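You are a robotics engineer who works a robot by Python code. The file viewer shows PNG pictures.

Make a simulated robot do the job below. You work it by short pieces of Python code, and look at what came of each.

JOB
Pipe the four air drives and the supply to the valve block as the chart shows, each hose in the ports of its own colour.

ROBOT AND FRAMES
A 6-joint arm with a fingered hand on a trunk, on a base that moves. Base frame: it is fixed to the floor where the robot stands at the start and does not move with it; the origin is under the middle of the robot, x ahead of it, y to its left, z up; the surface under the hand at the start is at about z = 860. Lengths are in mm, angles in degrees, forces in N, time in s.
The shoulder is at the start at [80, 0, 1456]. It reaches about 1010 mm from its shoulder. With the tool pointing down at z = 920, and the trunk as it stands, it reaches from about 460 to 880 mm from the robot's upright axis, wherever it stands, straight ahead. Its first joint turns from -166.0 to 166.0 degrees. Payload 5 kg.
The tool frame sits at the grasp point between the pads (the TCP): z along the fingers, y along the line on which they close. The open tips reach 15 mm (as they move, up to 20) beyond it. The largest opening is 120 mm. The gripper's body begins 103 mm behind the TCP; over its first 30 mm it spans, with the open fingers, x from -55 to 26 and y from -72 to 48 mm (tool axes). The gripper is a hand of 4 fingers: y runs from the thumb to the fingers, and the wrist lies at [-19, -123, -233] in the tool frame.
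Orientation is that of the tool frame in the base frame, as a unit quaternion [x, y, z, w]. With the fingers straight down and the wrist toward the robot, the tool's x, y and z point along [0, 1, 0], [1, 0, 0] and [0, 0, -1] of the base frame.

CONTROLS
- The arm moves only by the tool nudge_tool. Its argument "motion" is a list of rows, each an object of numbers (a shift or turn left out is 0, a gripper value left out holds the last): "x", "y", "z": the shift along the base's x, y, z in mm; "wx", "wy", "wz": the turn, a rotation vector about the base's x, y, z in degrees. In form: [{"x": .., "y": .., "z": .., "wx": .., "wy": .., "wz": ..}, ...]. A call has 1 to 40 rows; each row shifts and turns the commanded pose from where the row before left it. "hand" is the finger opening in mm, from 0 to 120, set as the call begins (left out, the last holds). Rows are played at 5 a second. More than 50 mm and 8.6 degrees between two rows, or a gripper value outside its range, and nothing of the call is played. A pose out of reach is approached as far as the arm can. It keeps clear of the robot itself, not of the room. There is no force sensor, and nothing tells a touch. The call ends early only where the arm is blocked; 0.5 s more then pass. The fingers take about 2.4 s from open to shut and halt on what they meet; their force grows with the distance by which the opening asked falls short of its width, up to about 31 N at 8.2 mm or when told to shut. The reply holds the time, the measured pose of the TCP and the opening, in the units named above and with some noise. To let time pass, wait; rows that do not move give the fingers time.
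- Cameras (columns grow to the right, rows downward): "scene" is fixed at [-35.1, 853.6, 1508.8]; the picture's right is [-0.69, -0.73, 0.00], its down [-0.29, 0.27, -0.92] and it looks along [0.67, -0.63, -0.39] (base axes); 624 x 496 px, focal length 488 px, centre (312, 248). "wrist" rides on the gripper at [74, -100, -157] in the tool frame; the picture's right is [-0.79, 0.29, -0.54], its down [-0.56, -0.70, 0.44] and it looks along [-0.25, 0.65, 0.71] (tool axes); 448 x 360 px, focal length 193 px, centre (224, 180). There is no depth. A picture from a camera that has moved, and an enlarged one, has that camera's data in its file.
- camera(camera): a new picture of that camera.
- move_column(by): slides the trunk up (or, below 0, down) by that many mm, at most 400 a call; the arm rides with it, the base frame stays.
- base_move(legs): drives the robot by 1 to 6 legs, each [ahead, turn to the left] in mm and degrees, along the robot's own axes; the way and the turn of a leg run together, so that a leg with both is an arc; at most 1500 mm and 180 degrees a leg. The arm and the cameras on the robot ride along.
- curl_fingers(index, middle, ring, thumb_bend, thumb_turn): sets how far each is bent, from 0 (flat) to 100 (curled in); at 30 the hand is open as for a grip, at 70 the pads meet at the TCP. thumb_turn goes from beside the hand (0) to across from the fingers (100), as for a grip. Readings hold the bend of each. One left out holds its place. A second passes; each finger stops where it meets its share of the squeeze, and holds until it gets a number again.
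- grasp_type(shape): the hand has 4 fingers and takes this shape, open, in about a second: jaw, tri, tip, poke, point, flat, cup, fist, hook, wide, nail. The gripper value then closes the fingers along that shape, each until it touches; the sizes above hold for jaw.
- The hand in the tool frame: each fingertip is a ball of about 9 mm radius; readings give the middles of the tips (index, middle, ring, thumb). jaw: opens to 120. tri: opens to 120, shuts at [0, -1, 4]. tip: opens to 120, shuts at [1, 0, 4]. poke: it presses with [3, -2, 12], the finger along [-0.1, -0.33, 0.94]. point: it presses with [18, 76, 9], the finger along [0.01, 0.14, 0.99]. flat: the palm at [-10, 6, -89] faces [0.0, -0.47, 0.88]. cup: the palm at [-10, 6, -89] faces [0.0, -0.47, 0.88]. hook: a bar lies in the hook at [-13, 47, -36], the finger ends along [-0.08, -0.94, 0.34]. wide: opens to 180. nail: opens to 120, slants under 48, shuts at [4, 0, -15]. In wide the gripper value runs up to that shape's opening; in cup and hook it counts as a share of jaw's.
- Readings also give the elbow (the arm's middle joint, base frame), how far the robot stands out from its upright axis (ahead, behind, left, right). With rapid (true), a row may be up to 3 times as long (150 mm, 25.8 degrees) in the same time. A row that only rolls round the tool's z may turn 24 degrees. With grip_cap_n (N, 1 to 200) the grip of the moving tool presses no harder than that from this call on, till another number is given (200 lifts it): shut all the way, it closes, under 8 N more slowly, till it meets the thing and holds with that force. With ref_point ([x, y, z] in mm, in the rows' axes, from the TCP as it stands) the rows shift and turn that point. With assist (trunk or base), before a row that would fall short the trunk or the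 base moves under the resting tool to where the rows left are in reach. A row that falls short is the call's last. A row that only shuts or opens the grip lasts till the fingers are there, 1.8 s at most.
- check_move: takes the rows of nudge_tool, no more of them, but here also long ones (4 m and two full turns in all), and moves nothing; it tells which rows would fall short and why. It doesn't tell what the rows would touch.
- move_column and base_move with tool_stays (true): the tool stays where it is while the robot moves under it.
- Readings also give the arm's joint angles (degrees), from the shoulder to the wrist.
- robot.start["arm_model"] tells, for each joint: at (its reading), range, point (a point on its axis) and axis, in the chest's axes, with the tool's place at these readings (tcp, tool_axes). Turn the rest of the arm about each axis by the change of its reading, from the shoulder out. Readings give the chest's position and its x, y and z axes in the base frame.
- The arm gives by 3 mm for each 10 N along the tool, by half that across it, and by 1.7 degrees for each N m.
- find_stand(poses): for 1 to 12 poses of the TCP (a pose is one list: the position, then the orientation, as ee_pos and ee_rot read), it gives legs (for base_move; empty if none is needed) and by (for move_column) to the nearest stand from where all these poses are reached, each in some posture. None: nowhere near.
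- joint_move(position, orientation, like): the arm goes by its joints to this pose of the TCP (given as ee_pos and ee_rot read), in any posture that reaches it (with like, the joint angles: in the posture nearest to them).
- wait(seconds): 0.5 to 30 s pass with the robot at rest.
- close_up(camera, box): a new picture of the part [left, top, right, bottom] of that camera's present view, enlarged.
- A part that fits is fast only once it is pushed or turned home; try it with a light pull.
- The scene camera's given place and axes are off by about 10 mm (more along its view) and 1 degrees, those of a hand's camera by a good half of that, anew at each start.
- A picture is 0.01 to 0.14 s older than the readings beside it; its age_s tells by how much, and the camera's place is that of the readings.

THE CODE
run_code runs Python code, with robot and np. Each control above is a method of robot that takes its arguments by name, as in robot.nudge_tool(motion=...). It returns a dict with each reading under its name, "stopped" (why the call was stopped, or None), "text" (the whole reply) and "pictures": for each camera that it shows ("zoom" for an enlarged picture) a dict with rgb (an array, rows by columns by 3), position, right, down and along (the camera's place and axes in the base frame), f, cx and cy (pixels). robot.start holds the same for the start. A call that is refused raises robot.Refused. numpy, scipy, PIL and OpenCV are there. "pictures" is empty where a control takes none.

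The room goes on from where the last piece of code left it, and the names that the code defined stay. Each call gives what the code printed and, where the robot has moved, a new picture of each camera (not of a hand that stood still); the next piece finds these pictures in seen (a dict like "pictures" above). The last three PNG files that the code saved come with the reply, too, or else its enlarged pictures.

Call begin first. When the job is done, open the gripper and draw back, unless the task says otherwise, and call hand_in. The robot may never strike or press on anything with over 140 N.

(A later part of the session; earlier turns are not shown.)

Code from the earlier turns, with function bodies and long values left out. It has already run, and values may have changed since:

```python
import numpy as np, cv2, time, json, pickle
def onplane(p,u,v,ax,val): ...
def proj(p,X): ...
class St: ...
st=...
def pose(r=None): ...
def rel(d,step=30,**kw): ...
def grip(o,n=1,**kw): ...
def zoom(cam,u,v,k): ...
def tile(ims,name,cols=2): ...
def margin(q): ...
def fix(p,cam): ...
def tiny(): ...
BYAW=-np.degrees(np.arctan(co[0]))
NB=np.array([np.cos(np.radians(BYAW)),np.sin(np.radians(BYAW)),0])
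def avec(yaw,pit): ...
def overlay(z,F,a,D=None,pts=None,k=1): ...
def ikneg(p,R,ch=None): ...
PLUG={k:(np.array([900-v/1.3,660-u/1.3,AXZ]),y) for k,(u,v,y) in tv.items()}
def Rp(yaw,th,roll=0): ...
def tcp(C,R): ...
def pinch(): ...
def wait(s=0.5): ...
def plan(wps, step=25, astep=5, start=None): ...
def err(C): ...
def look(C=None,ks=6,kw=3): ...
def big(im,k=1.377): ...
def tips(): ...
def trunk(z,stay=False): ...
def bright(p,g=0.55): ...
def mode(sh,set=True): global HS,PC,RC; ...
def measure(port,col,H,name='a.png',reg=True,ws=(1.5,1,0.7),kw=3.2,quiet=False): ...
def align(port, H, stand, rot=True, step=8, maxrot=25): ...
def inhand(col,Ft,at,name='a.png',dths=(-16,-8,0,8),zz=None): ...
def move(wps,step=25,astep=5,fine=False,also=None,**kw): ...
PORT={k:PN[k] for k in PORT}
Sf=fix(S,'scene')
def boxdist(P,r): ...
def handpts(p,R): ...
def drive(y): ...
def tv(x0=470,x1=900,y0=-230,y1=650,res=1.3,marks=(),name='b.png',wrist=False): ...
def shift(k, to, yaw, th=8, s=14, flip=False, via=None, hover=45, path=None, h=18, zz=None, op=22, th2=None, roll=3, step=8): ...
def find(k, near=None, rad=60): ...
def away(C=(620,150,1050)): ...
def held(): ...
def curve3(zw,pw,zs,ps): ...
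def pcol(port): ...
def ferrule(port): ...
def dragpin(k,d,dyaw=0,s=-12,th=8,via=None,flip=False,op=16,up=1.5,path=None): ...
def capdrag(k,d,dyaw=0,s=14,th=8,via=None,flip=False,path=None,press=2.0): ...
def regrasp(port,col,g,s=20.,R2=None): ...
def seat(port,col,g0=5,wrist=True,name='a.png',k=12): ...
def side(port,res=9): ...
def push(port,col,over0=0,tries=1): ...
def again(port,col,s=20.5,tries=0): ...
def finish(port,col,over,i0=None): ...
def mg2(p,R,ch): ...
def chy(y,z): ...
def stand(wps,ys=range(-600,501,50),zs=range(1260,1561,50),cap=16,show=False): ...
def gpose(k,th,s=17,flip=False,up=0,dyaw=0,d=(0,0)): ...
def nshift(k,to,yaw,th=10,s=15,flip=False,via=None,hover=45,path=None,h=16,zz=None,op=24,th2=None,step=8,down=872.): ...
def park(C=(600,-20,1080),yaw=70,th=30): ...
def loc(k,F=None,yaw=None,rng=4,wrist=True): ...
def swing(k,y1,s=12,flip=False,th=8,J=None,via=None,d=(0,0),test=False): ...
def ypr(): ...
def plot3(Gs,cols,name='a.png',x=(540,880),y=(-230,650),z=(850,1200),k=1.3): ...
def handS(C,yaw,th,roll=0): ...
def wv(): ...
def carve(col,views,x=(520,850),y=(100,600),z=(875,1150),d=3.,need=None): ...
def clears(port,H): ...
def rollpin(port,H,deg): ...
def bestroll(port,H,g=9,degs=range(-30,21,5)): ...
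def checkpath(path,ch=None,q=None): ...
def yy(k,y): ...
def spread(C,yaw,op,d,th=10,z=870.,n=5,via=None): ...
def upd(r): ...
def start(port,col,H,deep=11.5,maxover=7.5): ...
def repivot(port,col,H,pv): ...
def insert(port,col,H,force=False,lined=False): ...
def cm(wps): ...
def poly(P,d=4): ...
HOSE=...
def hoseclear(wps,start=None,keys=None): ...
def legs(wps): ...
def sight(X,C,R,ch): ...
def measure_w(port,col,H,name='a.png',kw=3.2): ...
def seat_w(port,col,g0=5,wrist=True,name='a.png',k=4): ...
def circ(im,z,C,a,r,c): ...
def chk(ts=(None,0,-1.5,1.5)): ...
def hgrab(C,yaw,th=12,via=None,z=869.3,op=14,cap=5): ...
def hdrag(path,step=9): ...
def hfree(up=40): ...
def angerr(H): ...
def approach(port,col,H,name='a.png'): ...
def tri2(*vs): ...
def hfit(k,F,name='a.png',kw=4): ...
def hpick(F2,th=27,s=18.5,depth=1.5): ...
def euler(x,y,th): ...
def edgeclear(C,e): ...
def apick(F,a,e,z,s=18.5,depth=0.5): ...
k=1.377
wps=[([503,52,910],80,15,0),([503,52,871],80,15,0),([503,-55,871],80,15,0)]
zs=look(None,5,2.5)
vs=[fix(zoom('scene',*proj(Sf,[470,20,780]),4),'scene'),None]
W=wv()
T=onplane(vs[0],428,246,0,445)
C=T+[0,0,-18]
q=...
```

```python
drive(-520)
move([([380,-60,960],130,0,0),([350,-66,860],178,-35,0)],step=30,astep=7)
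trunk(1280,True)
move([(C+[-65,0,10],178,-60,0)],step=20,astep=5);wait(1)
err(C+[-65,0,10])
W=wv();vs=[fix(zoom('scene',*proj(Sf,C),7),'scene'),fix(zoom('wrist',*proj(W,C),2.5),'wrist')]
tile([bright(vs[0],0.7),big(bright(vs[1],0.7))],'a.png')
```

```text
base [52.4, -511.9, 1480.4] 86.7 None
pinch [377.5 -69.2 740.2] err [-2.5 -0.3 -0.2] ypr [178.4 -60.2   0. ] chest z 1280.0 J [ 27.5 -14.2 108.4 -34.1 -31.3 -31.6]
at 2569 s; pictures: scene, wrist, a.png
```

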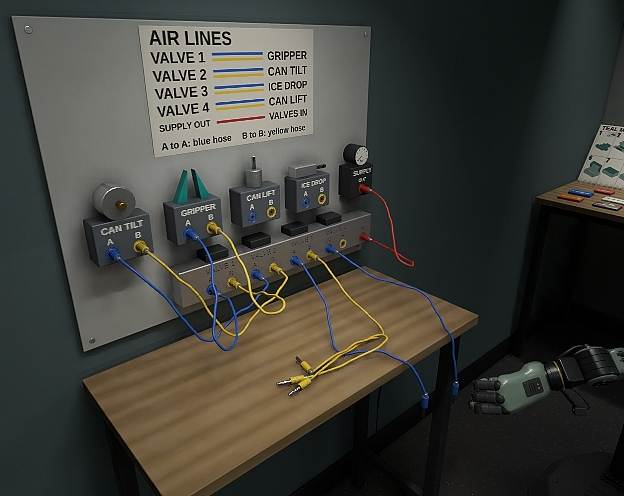

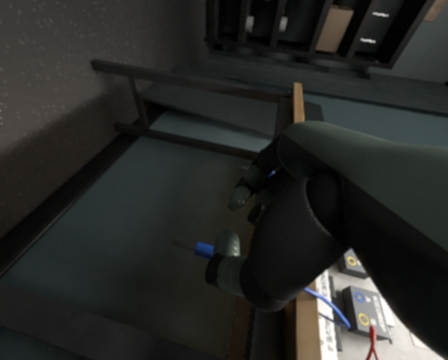

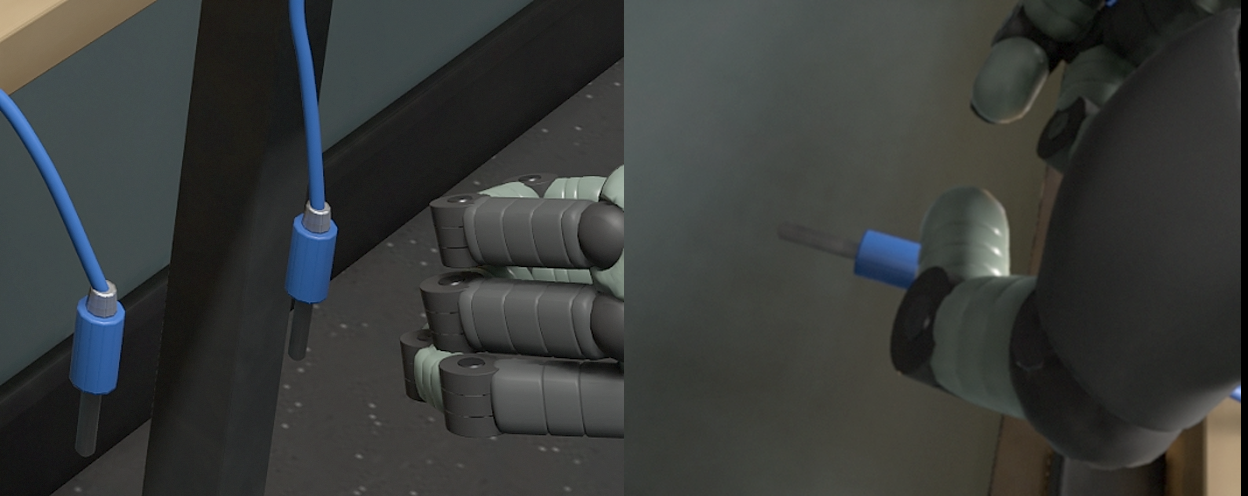

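```python
tp,e=tri2((vs[0],(297,357)),(vs[1],((781-624)/k,231/k)));print(tp,e)
F2,a2=hfit('B3a',tp+[0,0,27.5])
```

```text
[448.3 -75.3 678.5] [1.0, 1.0]
B3a [448.3 -75.4 706.2] [0.01, 0.0, -1.0] [82, 58] [85, 62] 1.5
at 2569 s; pictures: a.png
```

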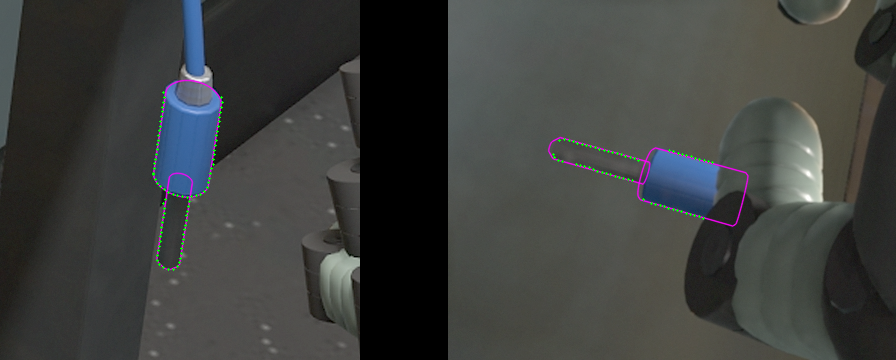

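```python
C=F2+[0.5,0,18.5];grip(24,2)
rel(C+[-16,0,0]-pinch(),step=8);wait();d=C-pinch();rel([0,d[1],d[2]]);rel([d[0],0,0],step=3);wait();print('err',pinch()-C)
zs=look(None,7,3.5);tile([overlay(dict(zs[0],rgb=bright(zs[0],0.6)),F2,a2,None),overlay(dict(zs[1],rgb=bright(zs[1],0.6)),F2,a2,None)],'a.png')
```

```text
err [ 0.3  1.3 -1.3]
at 2575 s; pictures: scene, wrist, a.png
```

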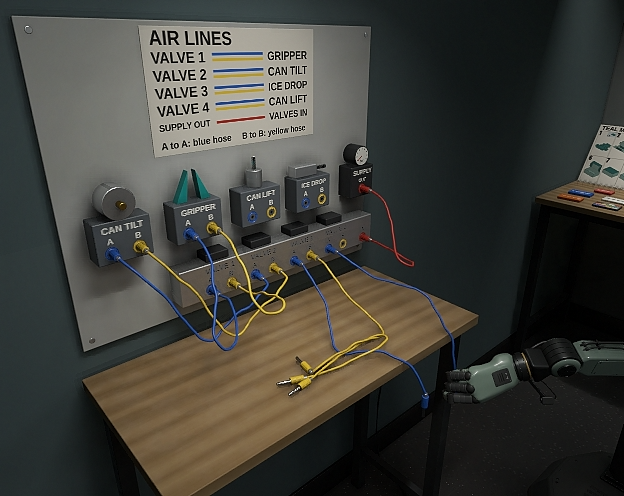

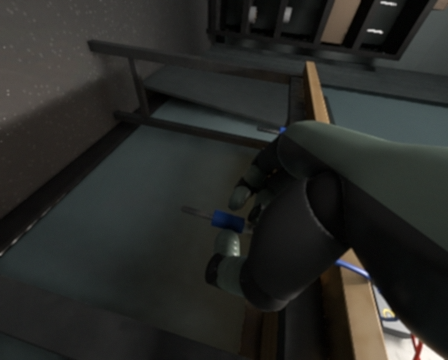

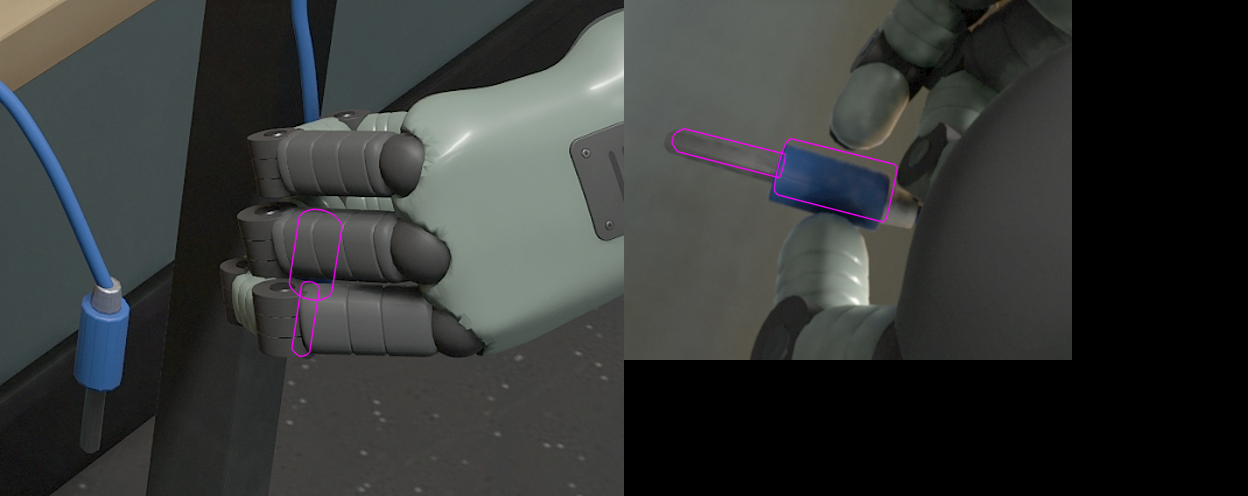

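```python
rel([1.5,-1,0.5]);wait()
p,R=pose();at=R.inv().apply([0,0,-1.]);Ft=R.inv().apply(F2+[4,0,0]-p)
grip(0,3,grip_cap_n=6);tips();grip(0,3,grip_cap_n=31);wait();tips()
zs=look(None,7,3.5);tile([bright(zs[0],0.6),bright(zs[1],0.6)],'a.png')
```

```text
open 9.6 idx [5.0, 12.1, -15.1] thumb [2.9, -17.6, -16.4]
open 7.3 idx [5.2, 10.4, -15.2] thumb [2.1, -16.1, -17.1]
at 2579 s; pictures: scene, wrist, a.png
```

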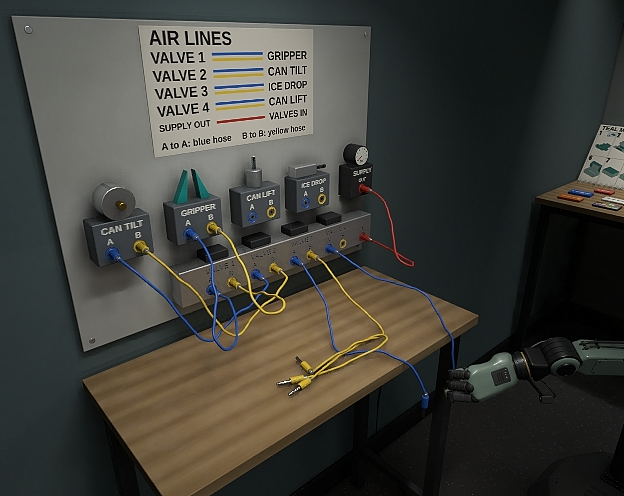

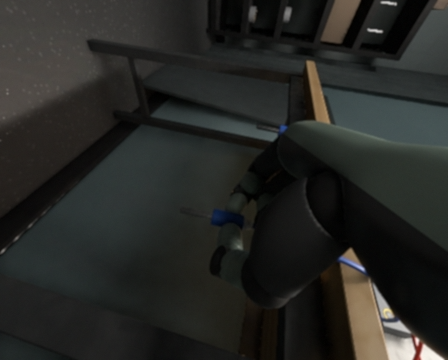

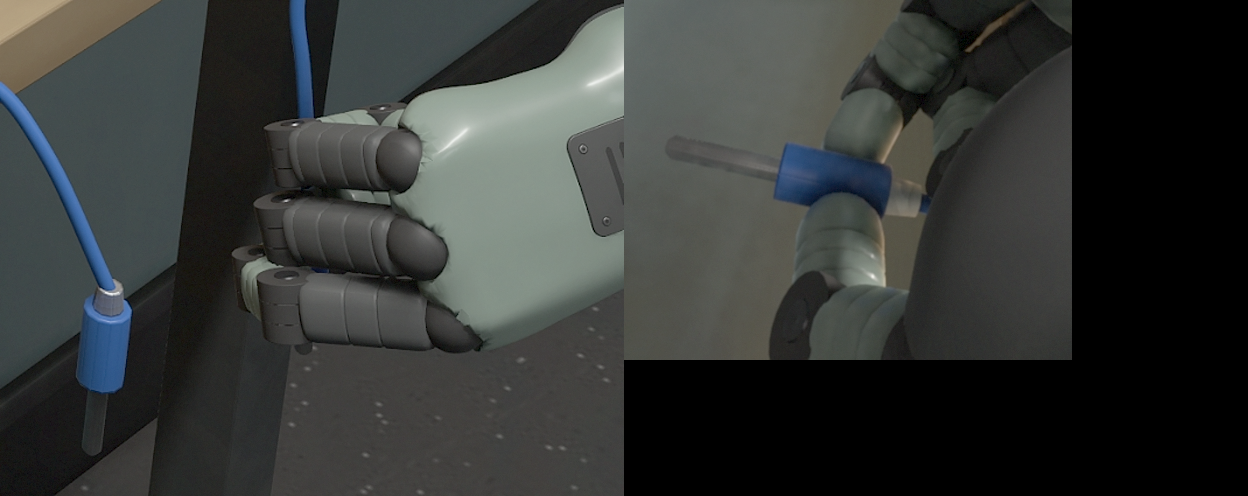

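```python
move([([420,-75,770],178,-48,0)],step=9,astep=3)
trunk(1380,True)
move([([390,-72,850],178,-22,0)],step=9,astep=3);tips()
trunk(1520,True)
move([([410,-65,950],170,10,0),([440,-30,1040],130,28,0)],step=9,astep=3);tips()
Ft,at=inhand('B',Ft,at,dths=(-8,0,8))
```

```text
open 7.3 idx [5.2, 10.4, -15.2] thumb [3.2, -15.6, -17.0]
open 7.2 idx [5.2, 10.4, -15.2] thumb [3.2, -15.6, -17.0]
F [ 428.1  -18.4 1040.6] dir [133.    3.9] th/side [23.7 -5.8] grip s -15.3 off [-0.4  0.5  1.1] [36, 66] [37, 81]
at 2596 s; pictures: scene, wrist, a.png
```

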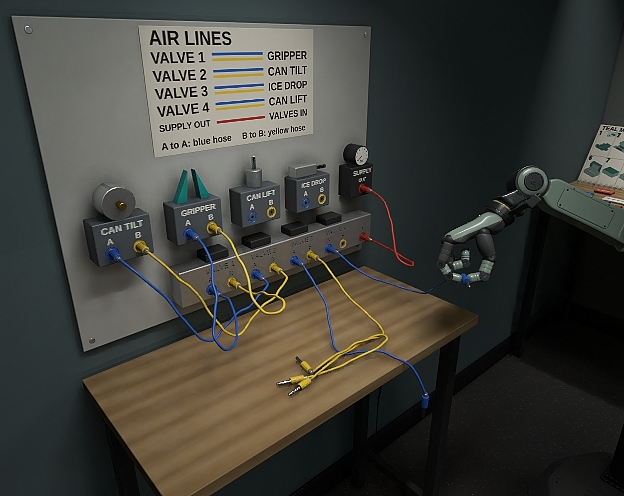

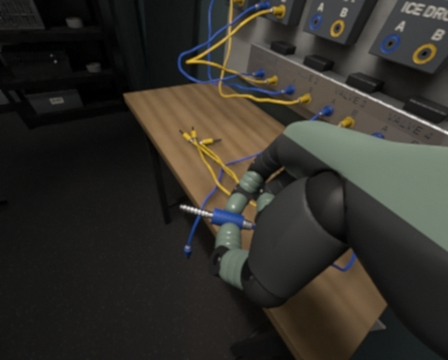

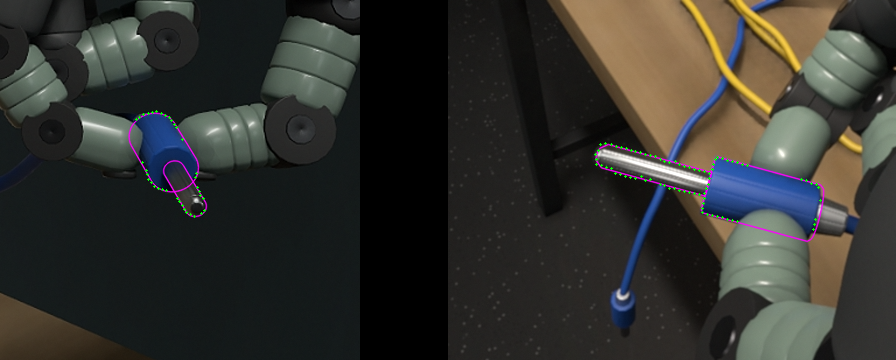

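```python
tiny()
def rolltab(port,ths=(16,22,28),rs=range(40,100,4),g=0):
    P=PORT[port]
    for th in ths:
        o=[]
        for roll in rs:
            C=P-NB*(18+g);R=Rp(BYAW,th,roll);P_,r=handpts(tcp(C,R),R);o.append((roll,int(boxdist(P_,r)[-4:].min())))
        print(th,o)
rolltab('LA')
P=PORT['LA']
for roll in (62,70,80,88):
    print(roll,stand([(P-NB*18,BYAW,22,roll),(P-NB*80,BYAW,22,roll),(P-NB*18,BYAW,32,roll)],zs=range(1260,1561,25),show=True))
print(stand([([560,100,1130],40,24,30),([660,190,1150],15,24,60)],show=True))
```

```text
16 [(40, 14), (44, 14), (48, 14), (52, 14), (56, 14), (60, 14), (64, 14), (68, 14), (72, 14), (76, 14), (80, 14), (84, 6), (88, -4), (92, -15), (96, -26)]
22 [(40, 31), (44, 31), (48, 31), (52, 28), (56, 28), (60, 31), (64, 31), (68, 31), (72, 31), (76, 31), (80, 19), (84, 7), (88, -1), (92, -9), (96, -9)]
28 [(40, 42), (44, 40), (48, 37), (52, 35), (56, 35), (60, 37), (64, 42), (68, 48), (72, 48), (76, 36), (80, 26), (84, 17), (88, 11), (92, 7), (96, 7)]
[(-300, 1335, 6), (-250, 1435, 18), (-200, 1485, 22), (-150, 1535, 24), (-100, 1560, 25), (-50, 1560, 22), (0, 1560, 20), (50, 1560, 18), (100, 1560, 16), (150, 1560, 15), (200, 1560, 14), (250, 1560, 14), (300, 1560, 14), (350, 1510, 7), (400, 1485, 8), (450, 1385, 1)]
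62 (-250, 1435, 18.2)
[(-300, 1310, 15), (-250, 1435, 22), (-200, 1485, 25), (-150, 1535, 28), (-100, 1560, 28), (-50, 1560, 25), (0, 1560, 23), (50, 1560, 20), (100, 1560, 18), (150, 1560, 17), (200, 1560, 15), (250, 1560, 15), (300, 1535, 10), (350, 1510, 10), (400, 1435, 3)]
70 (-250, 1435, 22.7)
[(-350, 1285, 8), (-300, 1360, 21), (-250, 1435, 25), (-200, 1460, 28), (-150, 1510, 30), (-100, 1535, 30), (-50, 1560, 29), (0, 1560, 26), (50, 1560, 23), (100, 1560, 21), (150, 1560, 19), (200, 1560, 17), (250, 1535, 13), (300, 1510, 6), (350, 1460, 5)]
80 (-300, 1360, 21.2)
[(-350, 1260, 15), (-300, 1385, 22), (-250, 1435, 26), (-200, 1460, 30), (-150, 1485, 32), (-100, 1510, 31), (-50, 1535, 30), (0, 1560, 27), (50, 1560, 26), (100, 1560, 23), (150, 1560, 19), (200, 1535, 16), (250, 1510, 10), (300, 1460, 7), (350, 1385, 1)]
88 (-300, 1385, 22.3)
[(-500, 1510, 8), (-450, 1560, 16), (-400, 1560, 12), (-350, 1560, 10), (-300, 1560, 8), (-250, 1560, 7), (-200, 1560, 6), (-150, 1560, 5), (-100, 1560, 5), (-50, 1560, 4), (0, 1560, 4), (50, 1560, 3), (100, 1560, 1), (150, 1560, 0), (-512, 1460, 8)]
(-450, 1560, 16.0)
at 2596 s; pictures: t.png
```

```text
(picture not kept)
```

```python
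tiny()
move([([500,20,1060],80,28,5),([570,80,1080],45,30,30)],step=9,astep=3);tips()
print(checkpath(plan([([570,80,1081],45,30,30)])))
drive(-150)
wps=[([680,170,1120],14,26,62),(P-NB*75,BYAW,24,70)]
legs(wps);print(checkpath(plan(wps)))
move(wps,step=9,astep=3);tips()
H=measure('LA','B',dict(F=Ft,a=at,d=np.zeros(3)),dths=(-8,0,8))
```

```text
open 7.2 idx [5.2, 10.4, -15.2] thumb [3.2, -15.6, -17.0]
{'m': 26.0, 'j': 0.4, 'cz': 190, 'cx': 228, 'q': array([ 39.5,  36.2,  74.3, -12.8, -89. , 109.3])}
base [75.5, -144.0, 1518.7] 86.5 None
[ 680  170 1120] (14, 26, 62) {'Y1': 150, 'B2': 160, 'R': 82, 'Y4': 135, 'B1': 212}
[ 769.  223. 1135.] (np.float64(-1.7604767376933141), 24, 70) {'Y1': 91, 'B2': 110, 'R': 170, 'Y4': 105, 'B1': 145}
{'m': 7.8, 'j': 4.8, 'cz': 190, 'cx': 65, 'q': array([  74.4,   19.2,  106.8,    8.5, -107.2,   95.6])}
open 6.8 idx [5.2, 10.4, -15.2] thumb [1.8, -15.0, -17.7]
LA tip(n,l,z) [-27.9   1.8   5.5] dir [1.2 7.6] th/side [ 22.4 -10.3] s -17.9 off [-0.1 -0.4  0. ] d [-0.2 -0.5 -0.5] hole True True [54, 63] [55, 71]
at 2619 s; pictures: scene, wrist, t.png, a.png
```

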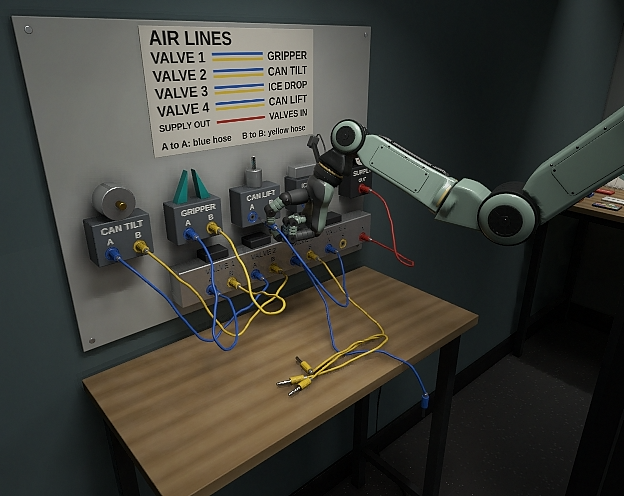

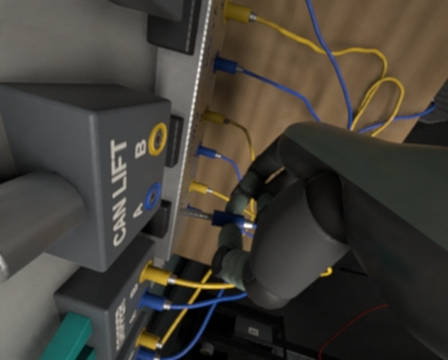

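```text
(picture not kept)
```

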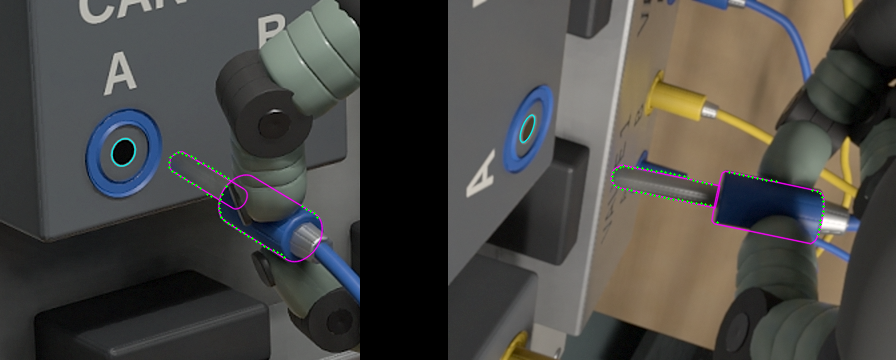

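```python
align('LA',H,20);H=measure('LA','B',H,dths=(-4,0,4),name=None);clears('LA',H)
H=approach('LA','B',H);clears('LA',H)
```

```text
LA tip(n,l,z) [-20.8   0.7   0.2] dir [0.7 0.8] th/side [ 22.5 -11.5] s -18.9 off [-0.2  1.1  1.1] d [-0.7  0.2 -0.1] hole True True [50, 62] [50, 67]
[(19, 38, 21), (12, 31, 14), (0, 19, 2)] [(0, 31.2), (4, 42.5), (8, 53.9), (12, 59.8), (16, 66.0)] [ 71.8  42.3  69.1  22.4 -91.8 135.9]
LA tip(n,l,z) [-2.3 -0.8  0.3] dir [0.2 0.6] th/side [ 23.1 -12.9] s -18.4 off [ 0.3  0.7 -0.3] d [-0.7 -0.  -0.2] hole True True [45, 67] [48, 67]
LA tip(n,l,z) [-3.2  0.1  1.2] dir [0.3 0.8] th/side [ 23.  -13.1] s -17.6 off [ 0.5  1.2 -0.6] d [-0.3 -0.  -0.1] hole True True [46, 52] [49, 59]
LA tip(n,l,z) [-2.7 -0.   0. ] dir [0.1 0.7] th/side [ 22.9 -13. ] s -16.4 off [ 0.4  0.7 -0.4] d [-0.2 -0.1 -0.1] hole True True [44, 61] [46, 63]
clear (15.3, -2.5)
[(19, 35, 18), (12, 28, 11), (0, 16, -1)] [(0, 31.0), (4, 42.3), (8, 53.7), (12, 59.3), (16, 65.4)] [ 72.2  45.9  62.5  22.4 -89.9 136.1]
at 2638 s; pictures: scene, wrist, a.png
```

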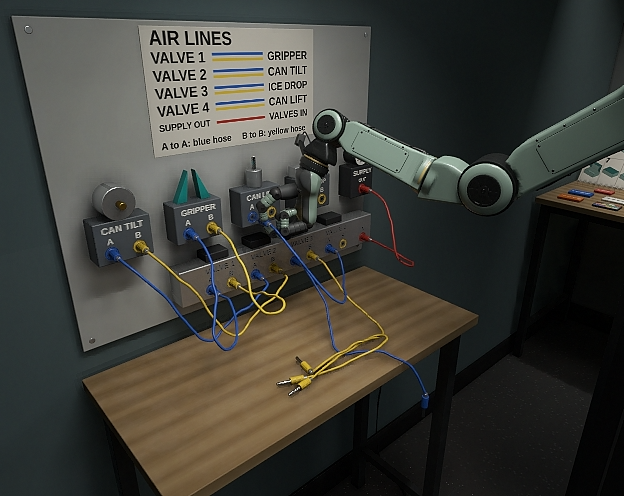

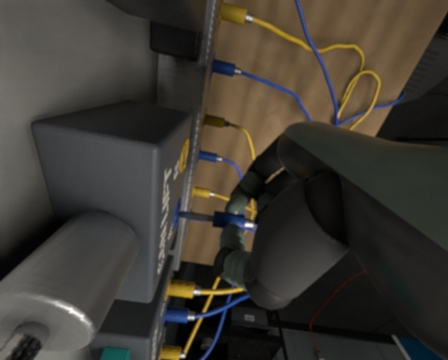

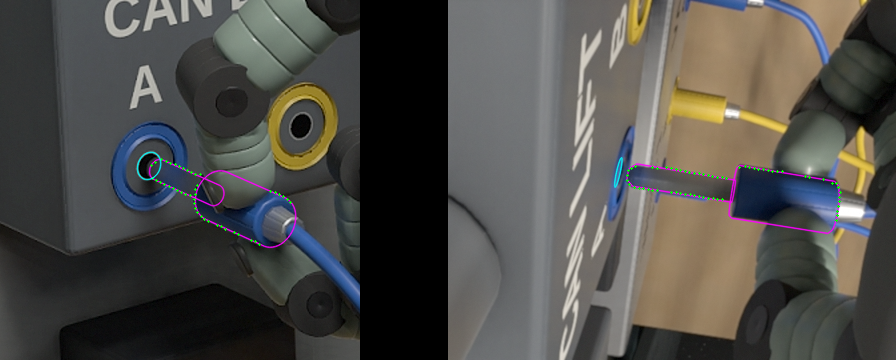

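```python
st.rop=28
insert('LA','B',H,lined=True,force=True)
```

```text
out 21.9 q3.4 pn -37.2; out 17.4 q3.4 pn -32.2; out 14.9 q3.4 pn -29.0; out 13.9 q3.4 pn -28.0; out 13.2 q3.4 pn -27.2; over 8.2 open 6.9 idx [5.2, 10.4, -15.2] thumb [-0.2, -14.5, -18.7]
repinch, pivot 0
out 12.8 q3.4 pn -26.1; in port: gap 11.6 dir [ 0.5 -0.5] [27, 39]
open 7.3 idx [5.5, 12.8, -14.7] thumb [3.7, -15.0, -17.2]
out 12.8 q3.3 pn -32.4; clearance at home: camera 34 fingers 8
out 5.0 q3.4 pn -21.7; out 1.1 q3.3 pn -17.0; out 1.1 q3.3 pn -16.8; over 12.2
out 0.2 q3.3 pn -19.3; out 0.1 q3.4 pn -51.9; DONE ['IN', 'SO', 'V1A', 'V1B', 'GB', 'V2A', 'TA', 'V2B', 'TB', 'GA', 'V3A', 'V3B', 'V4A', 'LA']
at 2669 s; pictures: scene, wrist, a.png
```

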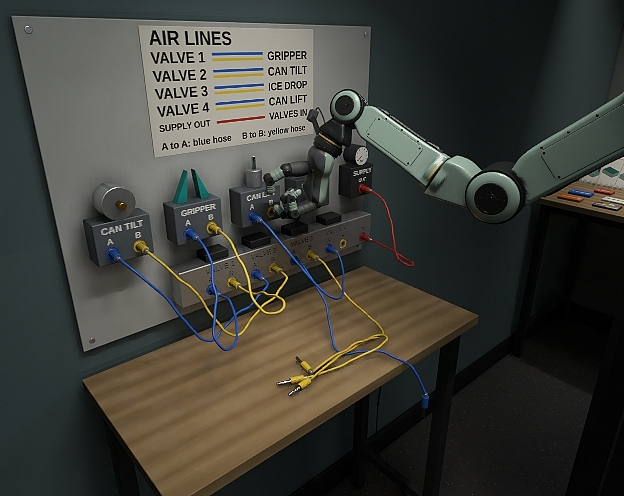

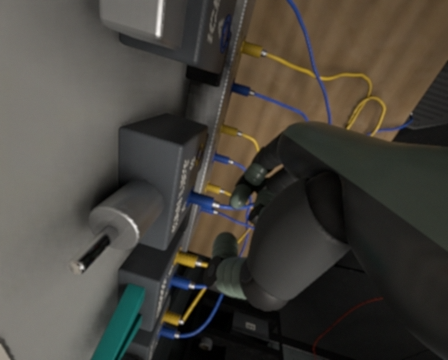

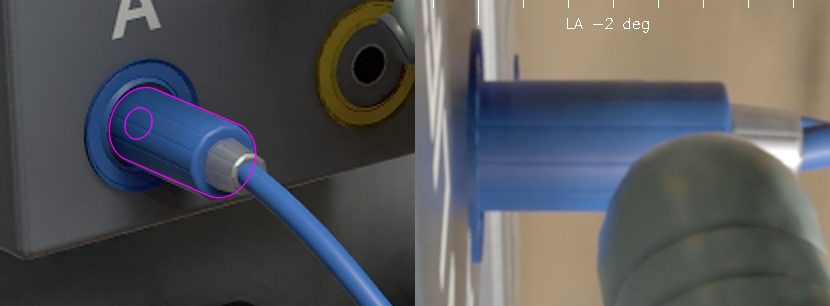

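```python
print(pinch(),ypr())
wps=[([700,170,1170],3,32,70),([600,130,1130],25,38,50),([510,120,1040],60,32,10),([520,90,945],85,30,0)]
print(checkpath(plan(wps)))
move(wps[:3],step=25,astep=6)
W=wv();vB=[fix(zoom('scene',*proj(Sf,[720,90,1020]),3),'scene'),W]
move(wps[3:],step=20,astep=6)
W=wv();z1=fix(zoom('wrist',*proj(W,[595,110,868]),4),'wrist');z2=fix(zoom('wrist',*proj(W,[595,240,868]),4),'wrist')
tile([big(bright(z2,0.8)),big(bright(z1,0.8))],'a.png')
```

```text
[ 791.8  199.9 1186.8] [-2.8 22.4 69.9]
{'m': 9.8, 'j': 9.5, 'cz': 75, 'cx': 65, 'q': array([  72.8,   16.1,  115.1,   11. , -105.2,  116.1])}
at 2675 s; pictures: scene, wrist, a.png
```

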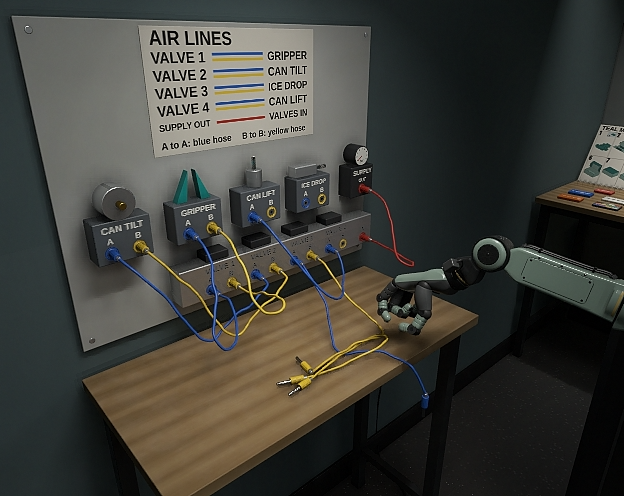

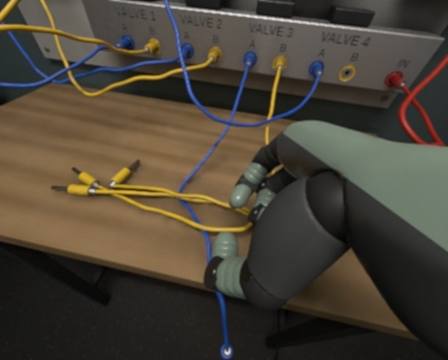

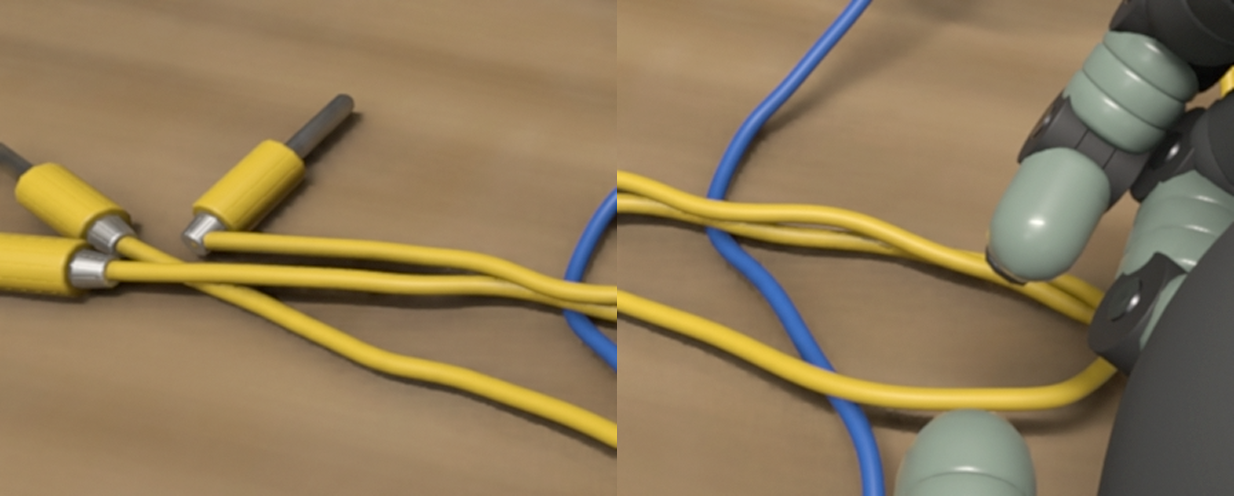

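```python
move([([520,-10,940],88,30,0)],step=20,astep=6)
W=wv();z1=fix(zoom('wrist',*proj(W,[592,75,870]),6),'wrist');z2=fix(zoom('scene',*proj(Sf,[592,75,870]),11),'scene')
tile([big(bright(z1,0.9)),bright(z2,0.9)],'a.png')
```

```text
at 2677 s; pictures: scene, wrist, a.png
```

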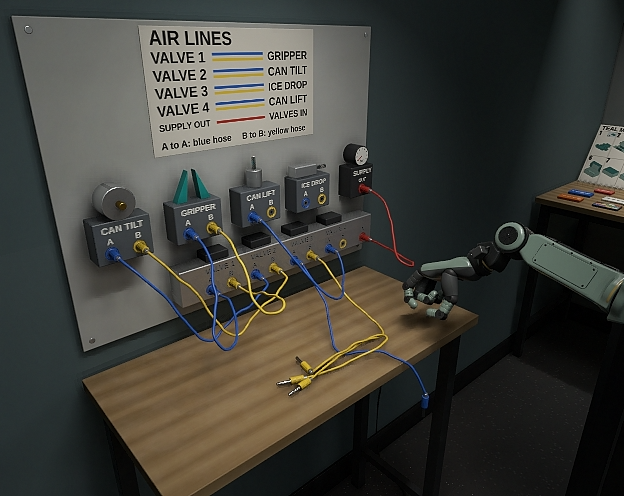

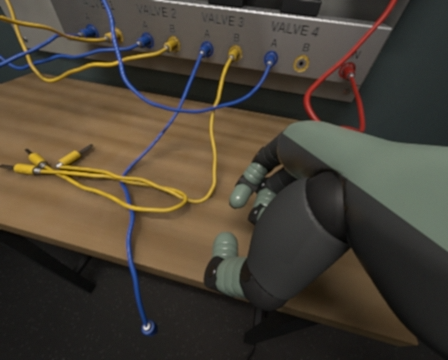

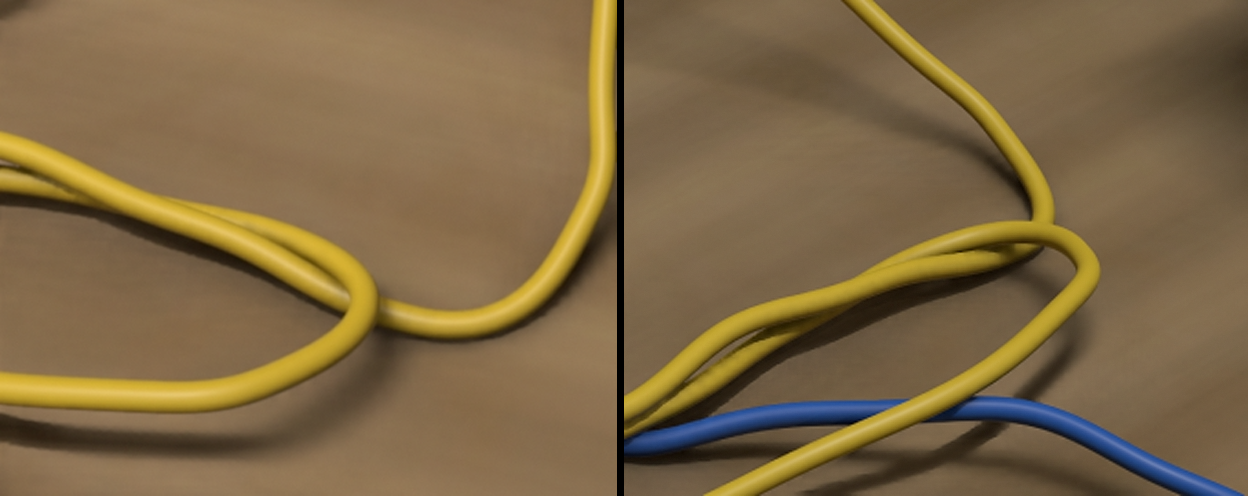

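```python
mode('tip')
wps=[([580,310,920],97,10,0),([580,310,875],97,10,0),([535,380,875],105,10,0)]
print(stand(wps,show=True))
mode('tip')
move([([500,180,975],80,25,0)],step=30,astep=6)
drive(-60)
ims=loc('Y2a',(578,316),97)+loc('Y2b',(606,316),60)+loc('Y3a',(635,262),-10)
tile(ims,'a.png',4)
G=carve('B',[vB[0],vB[1]],x=(600,830),y=(-40,240),z=(900,1150),d=3,need=2)
plot3([G],[(80,120,255)],name='b.png',x=(560,880),y=(-100,300),z=(850,1200))
```

```text
[(-400, 1260, 14), (-350, 1310, 29), (-300, 1360, 37), (-250, 1410, 40), (-200, 1460, 45), (-150, 1510, 47), (-100, 1510, 51), (-50, 1560, 53), (0, 1560, 54), (50, 1560, 51), (100, 1560, 49), (150, 1560, 47), (200, 1560, 42), (250, 1460, 30), (300, 1410, 19), (350, 1560, 8), (-143, 1510, 48)]
(-144, 1510, 48.9)
base [79.5, -54.0, 1519.1] 86.4 None
Y2a [575.3 321.2 867.2] [94.4 -2.1] {'n': [79, 81], 'N': [80, 85], 'med': [0.11, 0.13], 'reg': 0.84}
Y2b [602.8 321.  866.8] [66.7 -0.1] {'n': [84, 65], 'N': [84, 69], 'med': [0.06, 0.09], 'reg': 0.76}
Y3a [627.7 263.7 867.5] [-11.4  -0.7] {'n': [64, 84], 'N': [69, 84], 'med': [0.15, 0.05], 'reg': 0.77}
at 2686 s; pictures: scene, wrist, a.png, b.png
```

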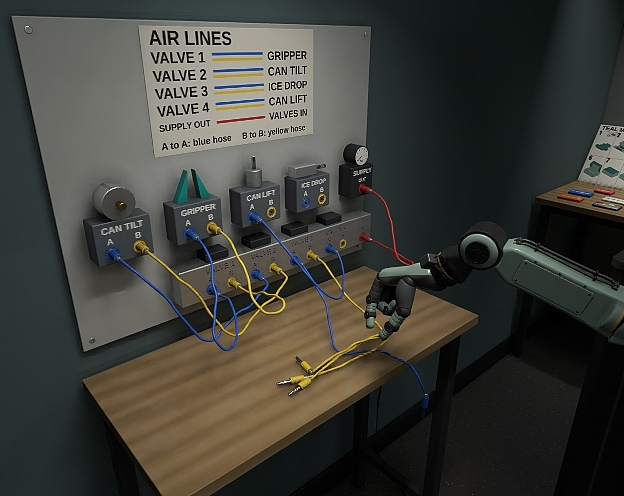

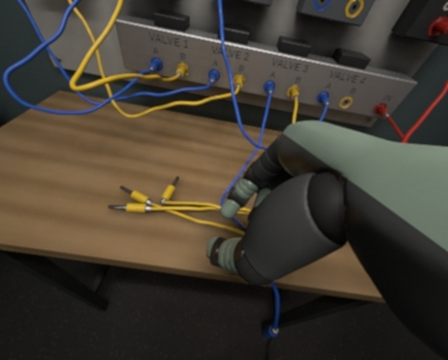

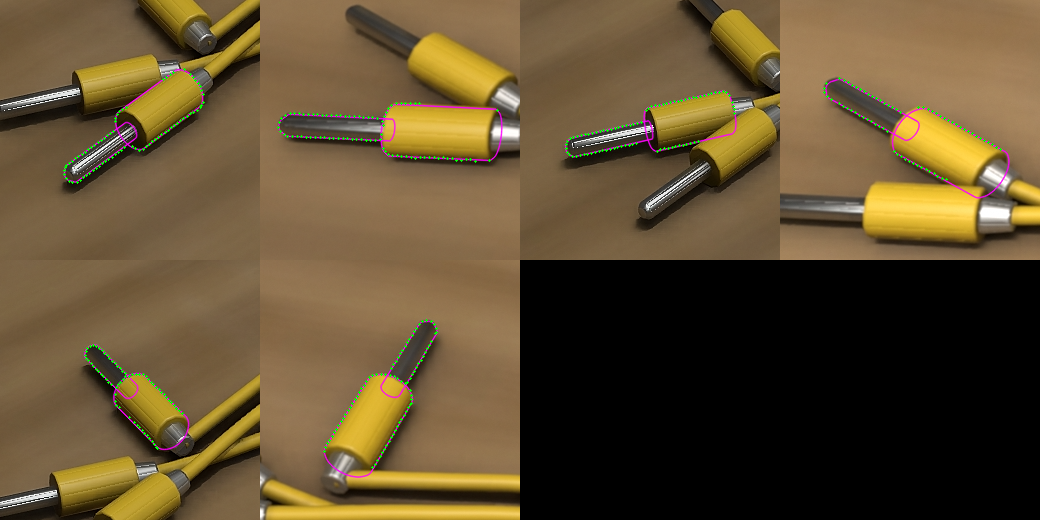

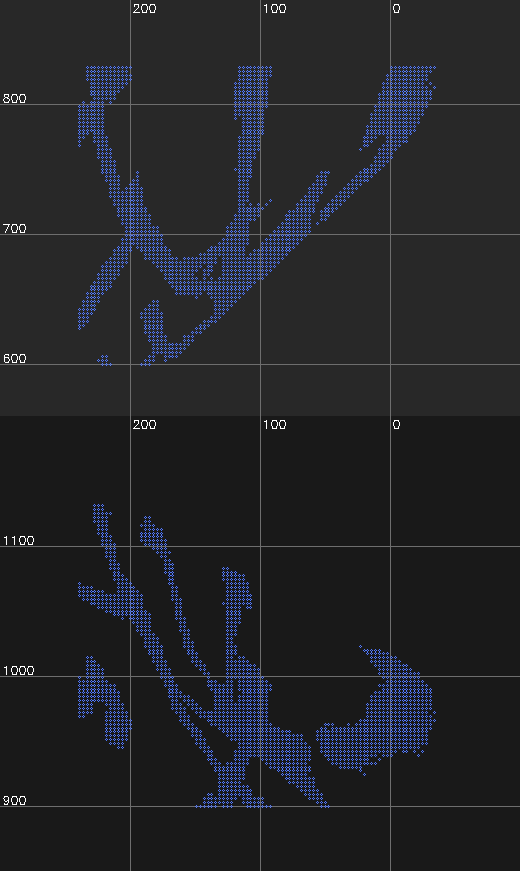

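```python
HOSE['B3']=poly([(844,221,1135),(790,220,1120),(720,205,1065),(670,175,1000),(660,130,965),(700,70,950),(760,5,965),(800,-19,985),(837,-19,990)])
legs([([540,300,930],94,10,0),([576,314,910],94,8,0),([576,314,877],94,8,0),([536,375,877],99,8,0),([536,375,915],99,8,0)])
capdrag('Y2a',(-42,62),5,s=6,via=[([540,290,935],94,10,0)])
move([([490,270,970],85,25,0)],step=30,astep=6)
tv(470,800,-30,480,2,name='b.png')
```

```text
[540 300 930] (94, 10, 0) {'Y1': 35, 'B2': 180, 'R': 168, 'Y4': 132, 'B1': 135, 'B3': 95}
[576 314 910] (94, 8, 0) {'Y1': 23, 'B2': 140, 'R': 280, 'Y4': 94, 'B1': 99, 'B3': 83}
[576 314 877] (94, 8, 0) {'Y1': 39, 'B2': 135, 'R': 287, 'Y4': 89, 'B1': 93, 'B3': 85}
[536 375 877] (99, 8, 0) {'Y1': 49, 'B2': 139, 'R': 304, 'Y4': 98, 'B1': 66, 'B3': 107}
[536 375 915] (99, 8, 0) {'Y1': 30, 'B2': 150, 'R': 351, 'Y4': 126, 'B1': 67, 'B3': 155}
drag err [0.4 1.5 1.8] open 5.9 idx [2.1, 12.2, 5.4] thumb [0.5, -14.1, 3.5]
at 2703 s; pictures: scene, wrist, b.png
```

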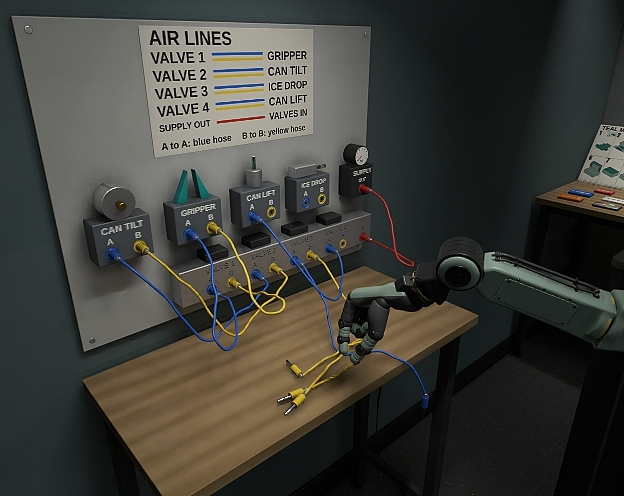

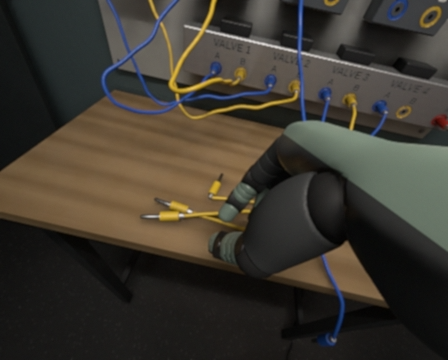

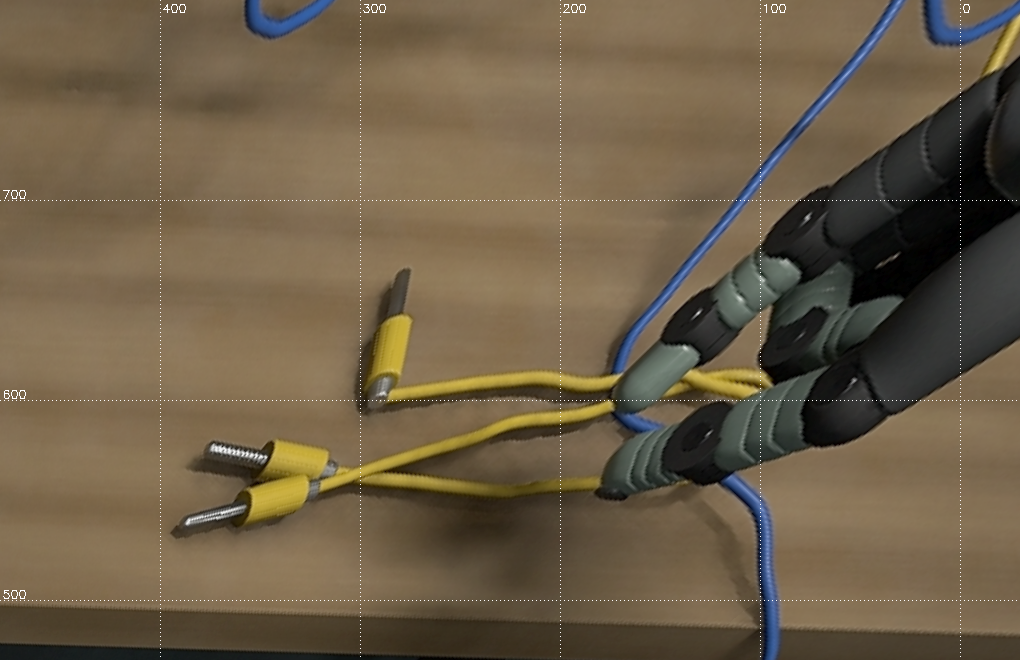

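```python
ims=loc('Y2a',(545,360),108,rng=8)+loc('Y2b',(570,348),80,rng=8)
tile(ims,'a.png',4)
for k in ('Y2a','Y2b'):
    F,y=PLUG[k];print(k,'J',F-37*avec(y,0),'tip',F+29*avec(y,0))
print(stand([([555,385,915],185,8,0),([555,385,870],185,8,0),([605,350,870],150,8,0),([500,360,870],200,8,0)],show=True))
```

```text
Y2a [543.1 361.1 867.3] [105.9   0.9] {'n': [59, 72], 'N': [59, 75], 'med': [0.15, 0.11], 'reg': 0.82}
Y2b [567.  351.9 867.7] [82.3  2.6] {'n': [78, 76], 'N': [78, 80], 'med': [0.16, 0.13], 'reg': 0.74}
Y2a J [553.2 325.5 867.3] tip [535.2 389.  867.3]
Y2b J [562.1 315.2 867.7] tip [570.9 380.6 867.7]
[(-300, 1260, 5), (-250, 1310, 19), (-200, 1360, 22), (-150, 1410, 23), (-100, 1460, 24), (-50, 1510, 25), (0, 1510, 21), (50, 1560, 24), (100, 1560, 20), (150, 1560, 16), (200, 1560, 12), (250, 1560, 9), (300, 1560, 7), (350, 1560, 5), (400, 1560, 5), (-55, 1510, 24)]
(-55, 1510, 24.6)
at 2703 s; pictures: a.png
```

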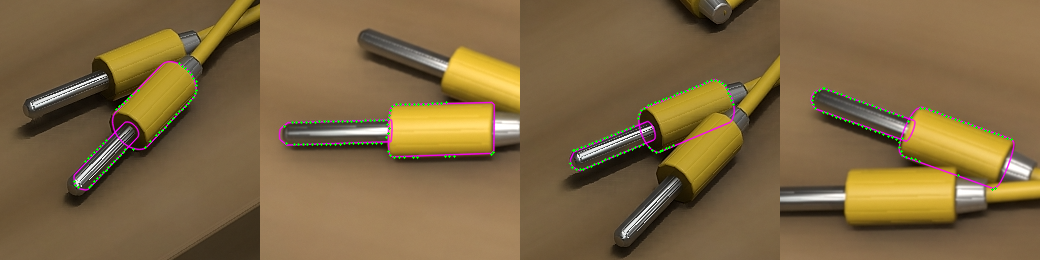

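```python
mode('tip');grip(0,3,grip_cap_n=3)
def ballpose(J,r,an,yaw,z=869.6):
    b=np.array([J[0],J[1],z])+r*avec(an,0);return (b+9.5*avec(yaw-90,0),yaw,8,0)
Jb=(562.1,315.2);Ja=(553.2,325.5)
C=np.array([554,384.5,869.6])
w1=[ballpose(Jb,58,an,y) for an,y in ((88,180),(76,172),(66,165))]
w2=[ballpose(Ja,56,an,y) for an,y in ((90,180),(105,185),(120,190),(135,192),(152,192))]
legs([([520,330,930],140,12,0),(C+[0,0,35],183,8,0),(C,183,8,0)]+w1[-1:]+w2[-1:])
move([([520,330,930],140,12,0),(C+[0,0,35],183,8,0)]);move([(C+[0,0,14],183,8,0)],step=8)
e=C-pinch();rel([e[0],e[1],0]);rel([0,0,e[2]],step=4);wait();print(pinch()-C)
zs=look(None,9,3.5);tile([bright(zs[0],0.7),bright(zs[1],0.7)],'a.png')
```

```text
[520 330 930] (140, 12, 0) {'Y1': 22, 'B2': 164, 'R': 246, 'Y4': 129, 'B1': 104, 'B3': 113}
[554. 384. 905.] (183, 8, 0) {'Y1': -14, 'B2': 97, 'R': 242, 'Y4': 106, 'B1': 10, 'B3': 87}
[554. 384. 870.] (183, 8, 0) {'Y1': -20, 'B2': 96, 'R': 263, 'Y4': 90, 'B1': 7, 'B3': 72}
[588. 377. 870.] (165, 8, 0) {'Y1': -13, 'B2': 64, 'R': 247, 'Y4': 56, 'B1': 8, 'B3': 71}
[502. 361. 870.] (192, 8, 0) {'Y1': -2, 'B2': 82, 'R': 244, 'Y4': 74, 'B1': 17, 'B3': 75}
[ 0.8 -0.8  2.7]
at 2714 s; pictures: scene, wrist, a.png
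```

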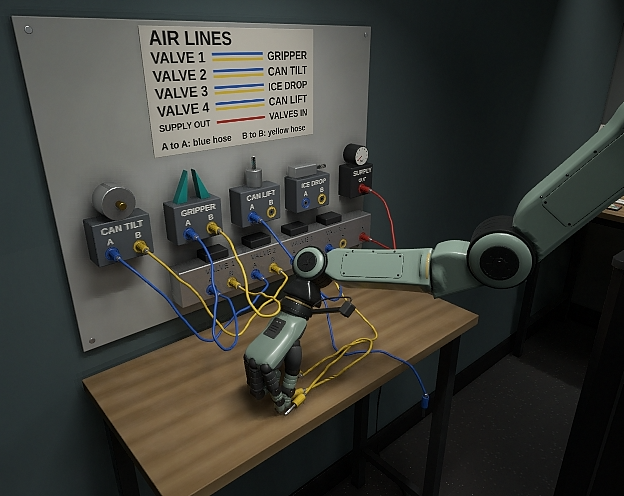

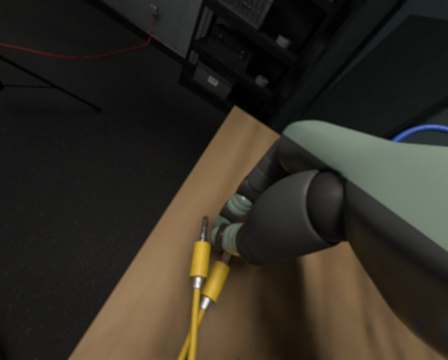

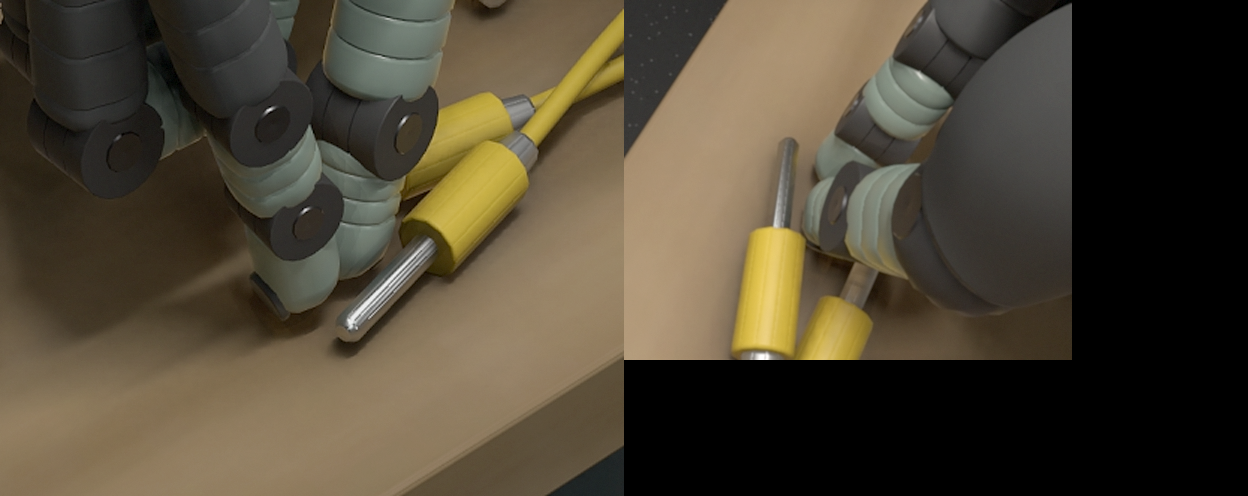

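```python
w1=[ballpose(Jb,58,an,y,871.8) for an,y in ((88,180),(78,174),(70,168))]
w2=[ballpose(Ja,56,an,y,871.8) for an,y in ((90,180),(105,185),(120,190),(135,192),(150,192))]
move(w1,step=4,astep=3);move(w2,step=5,astep=3)
rel([4,6,0]);rel([0,0,35],step=8);wait()
move([([480,310,930],140,15,0),([480,250,965],100,25,0)],step=25,astep=6)
tv(470,800,-30,480,2,name='b.png')
```

```text
at 2732 s; pictures: scene, wrist, b.png
```

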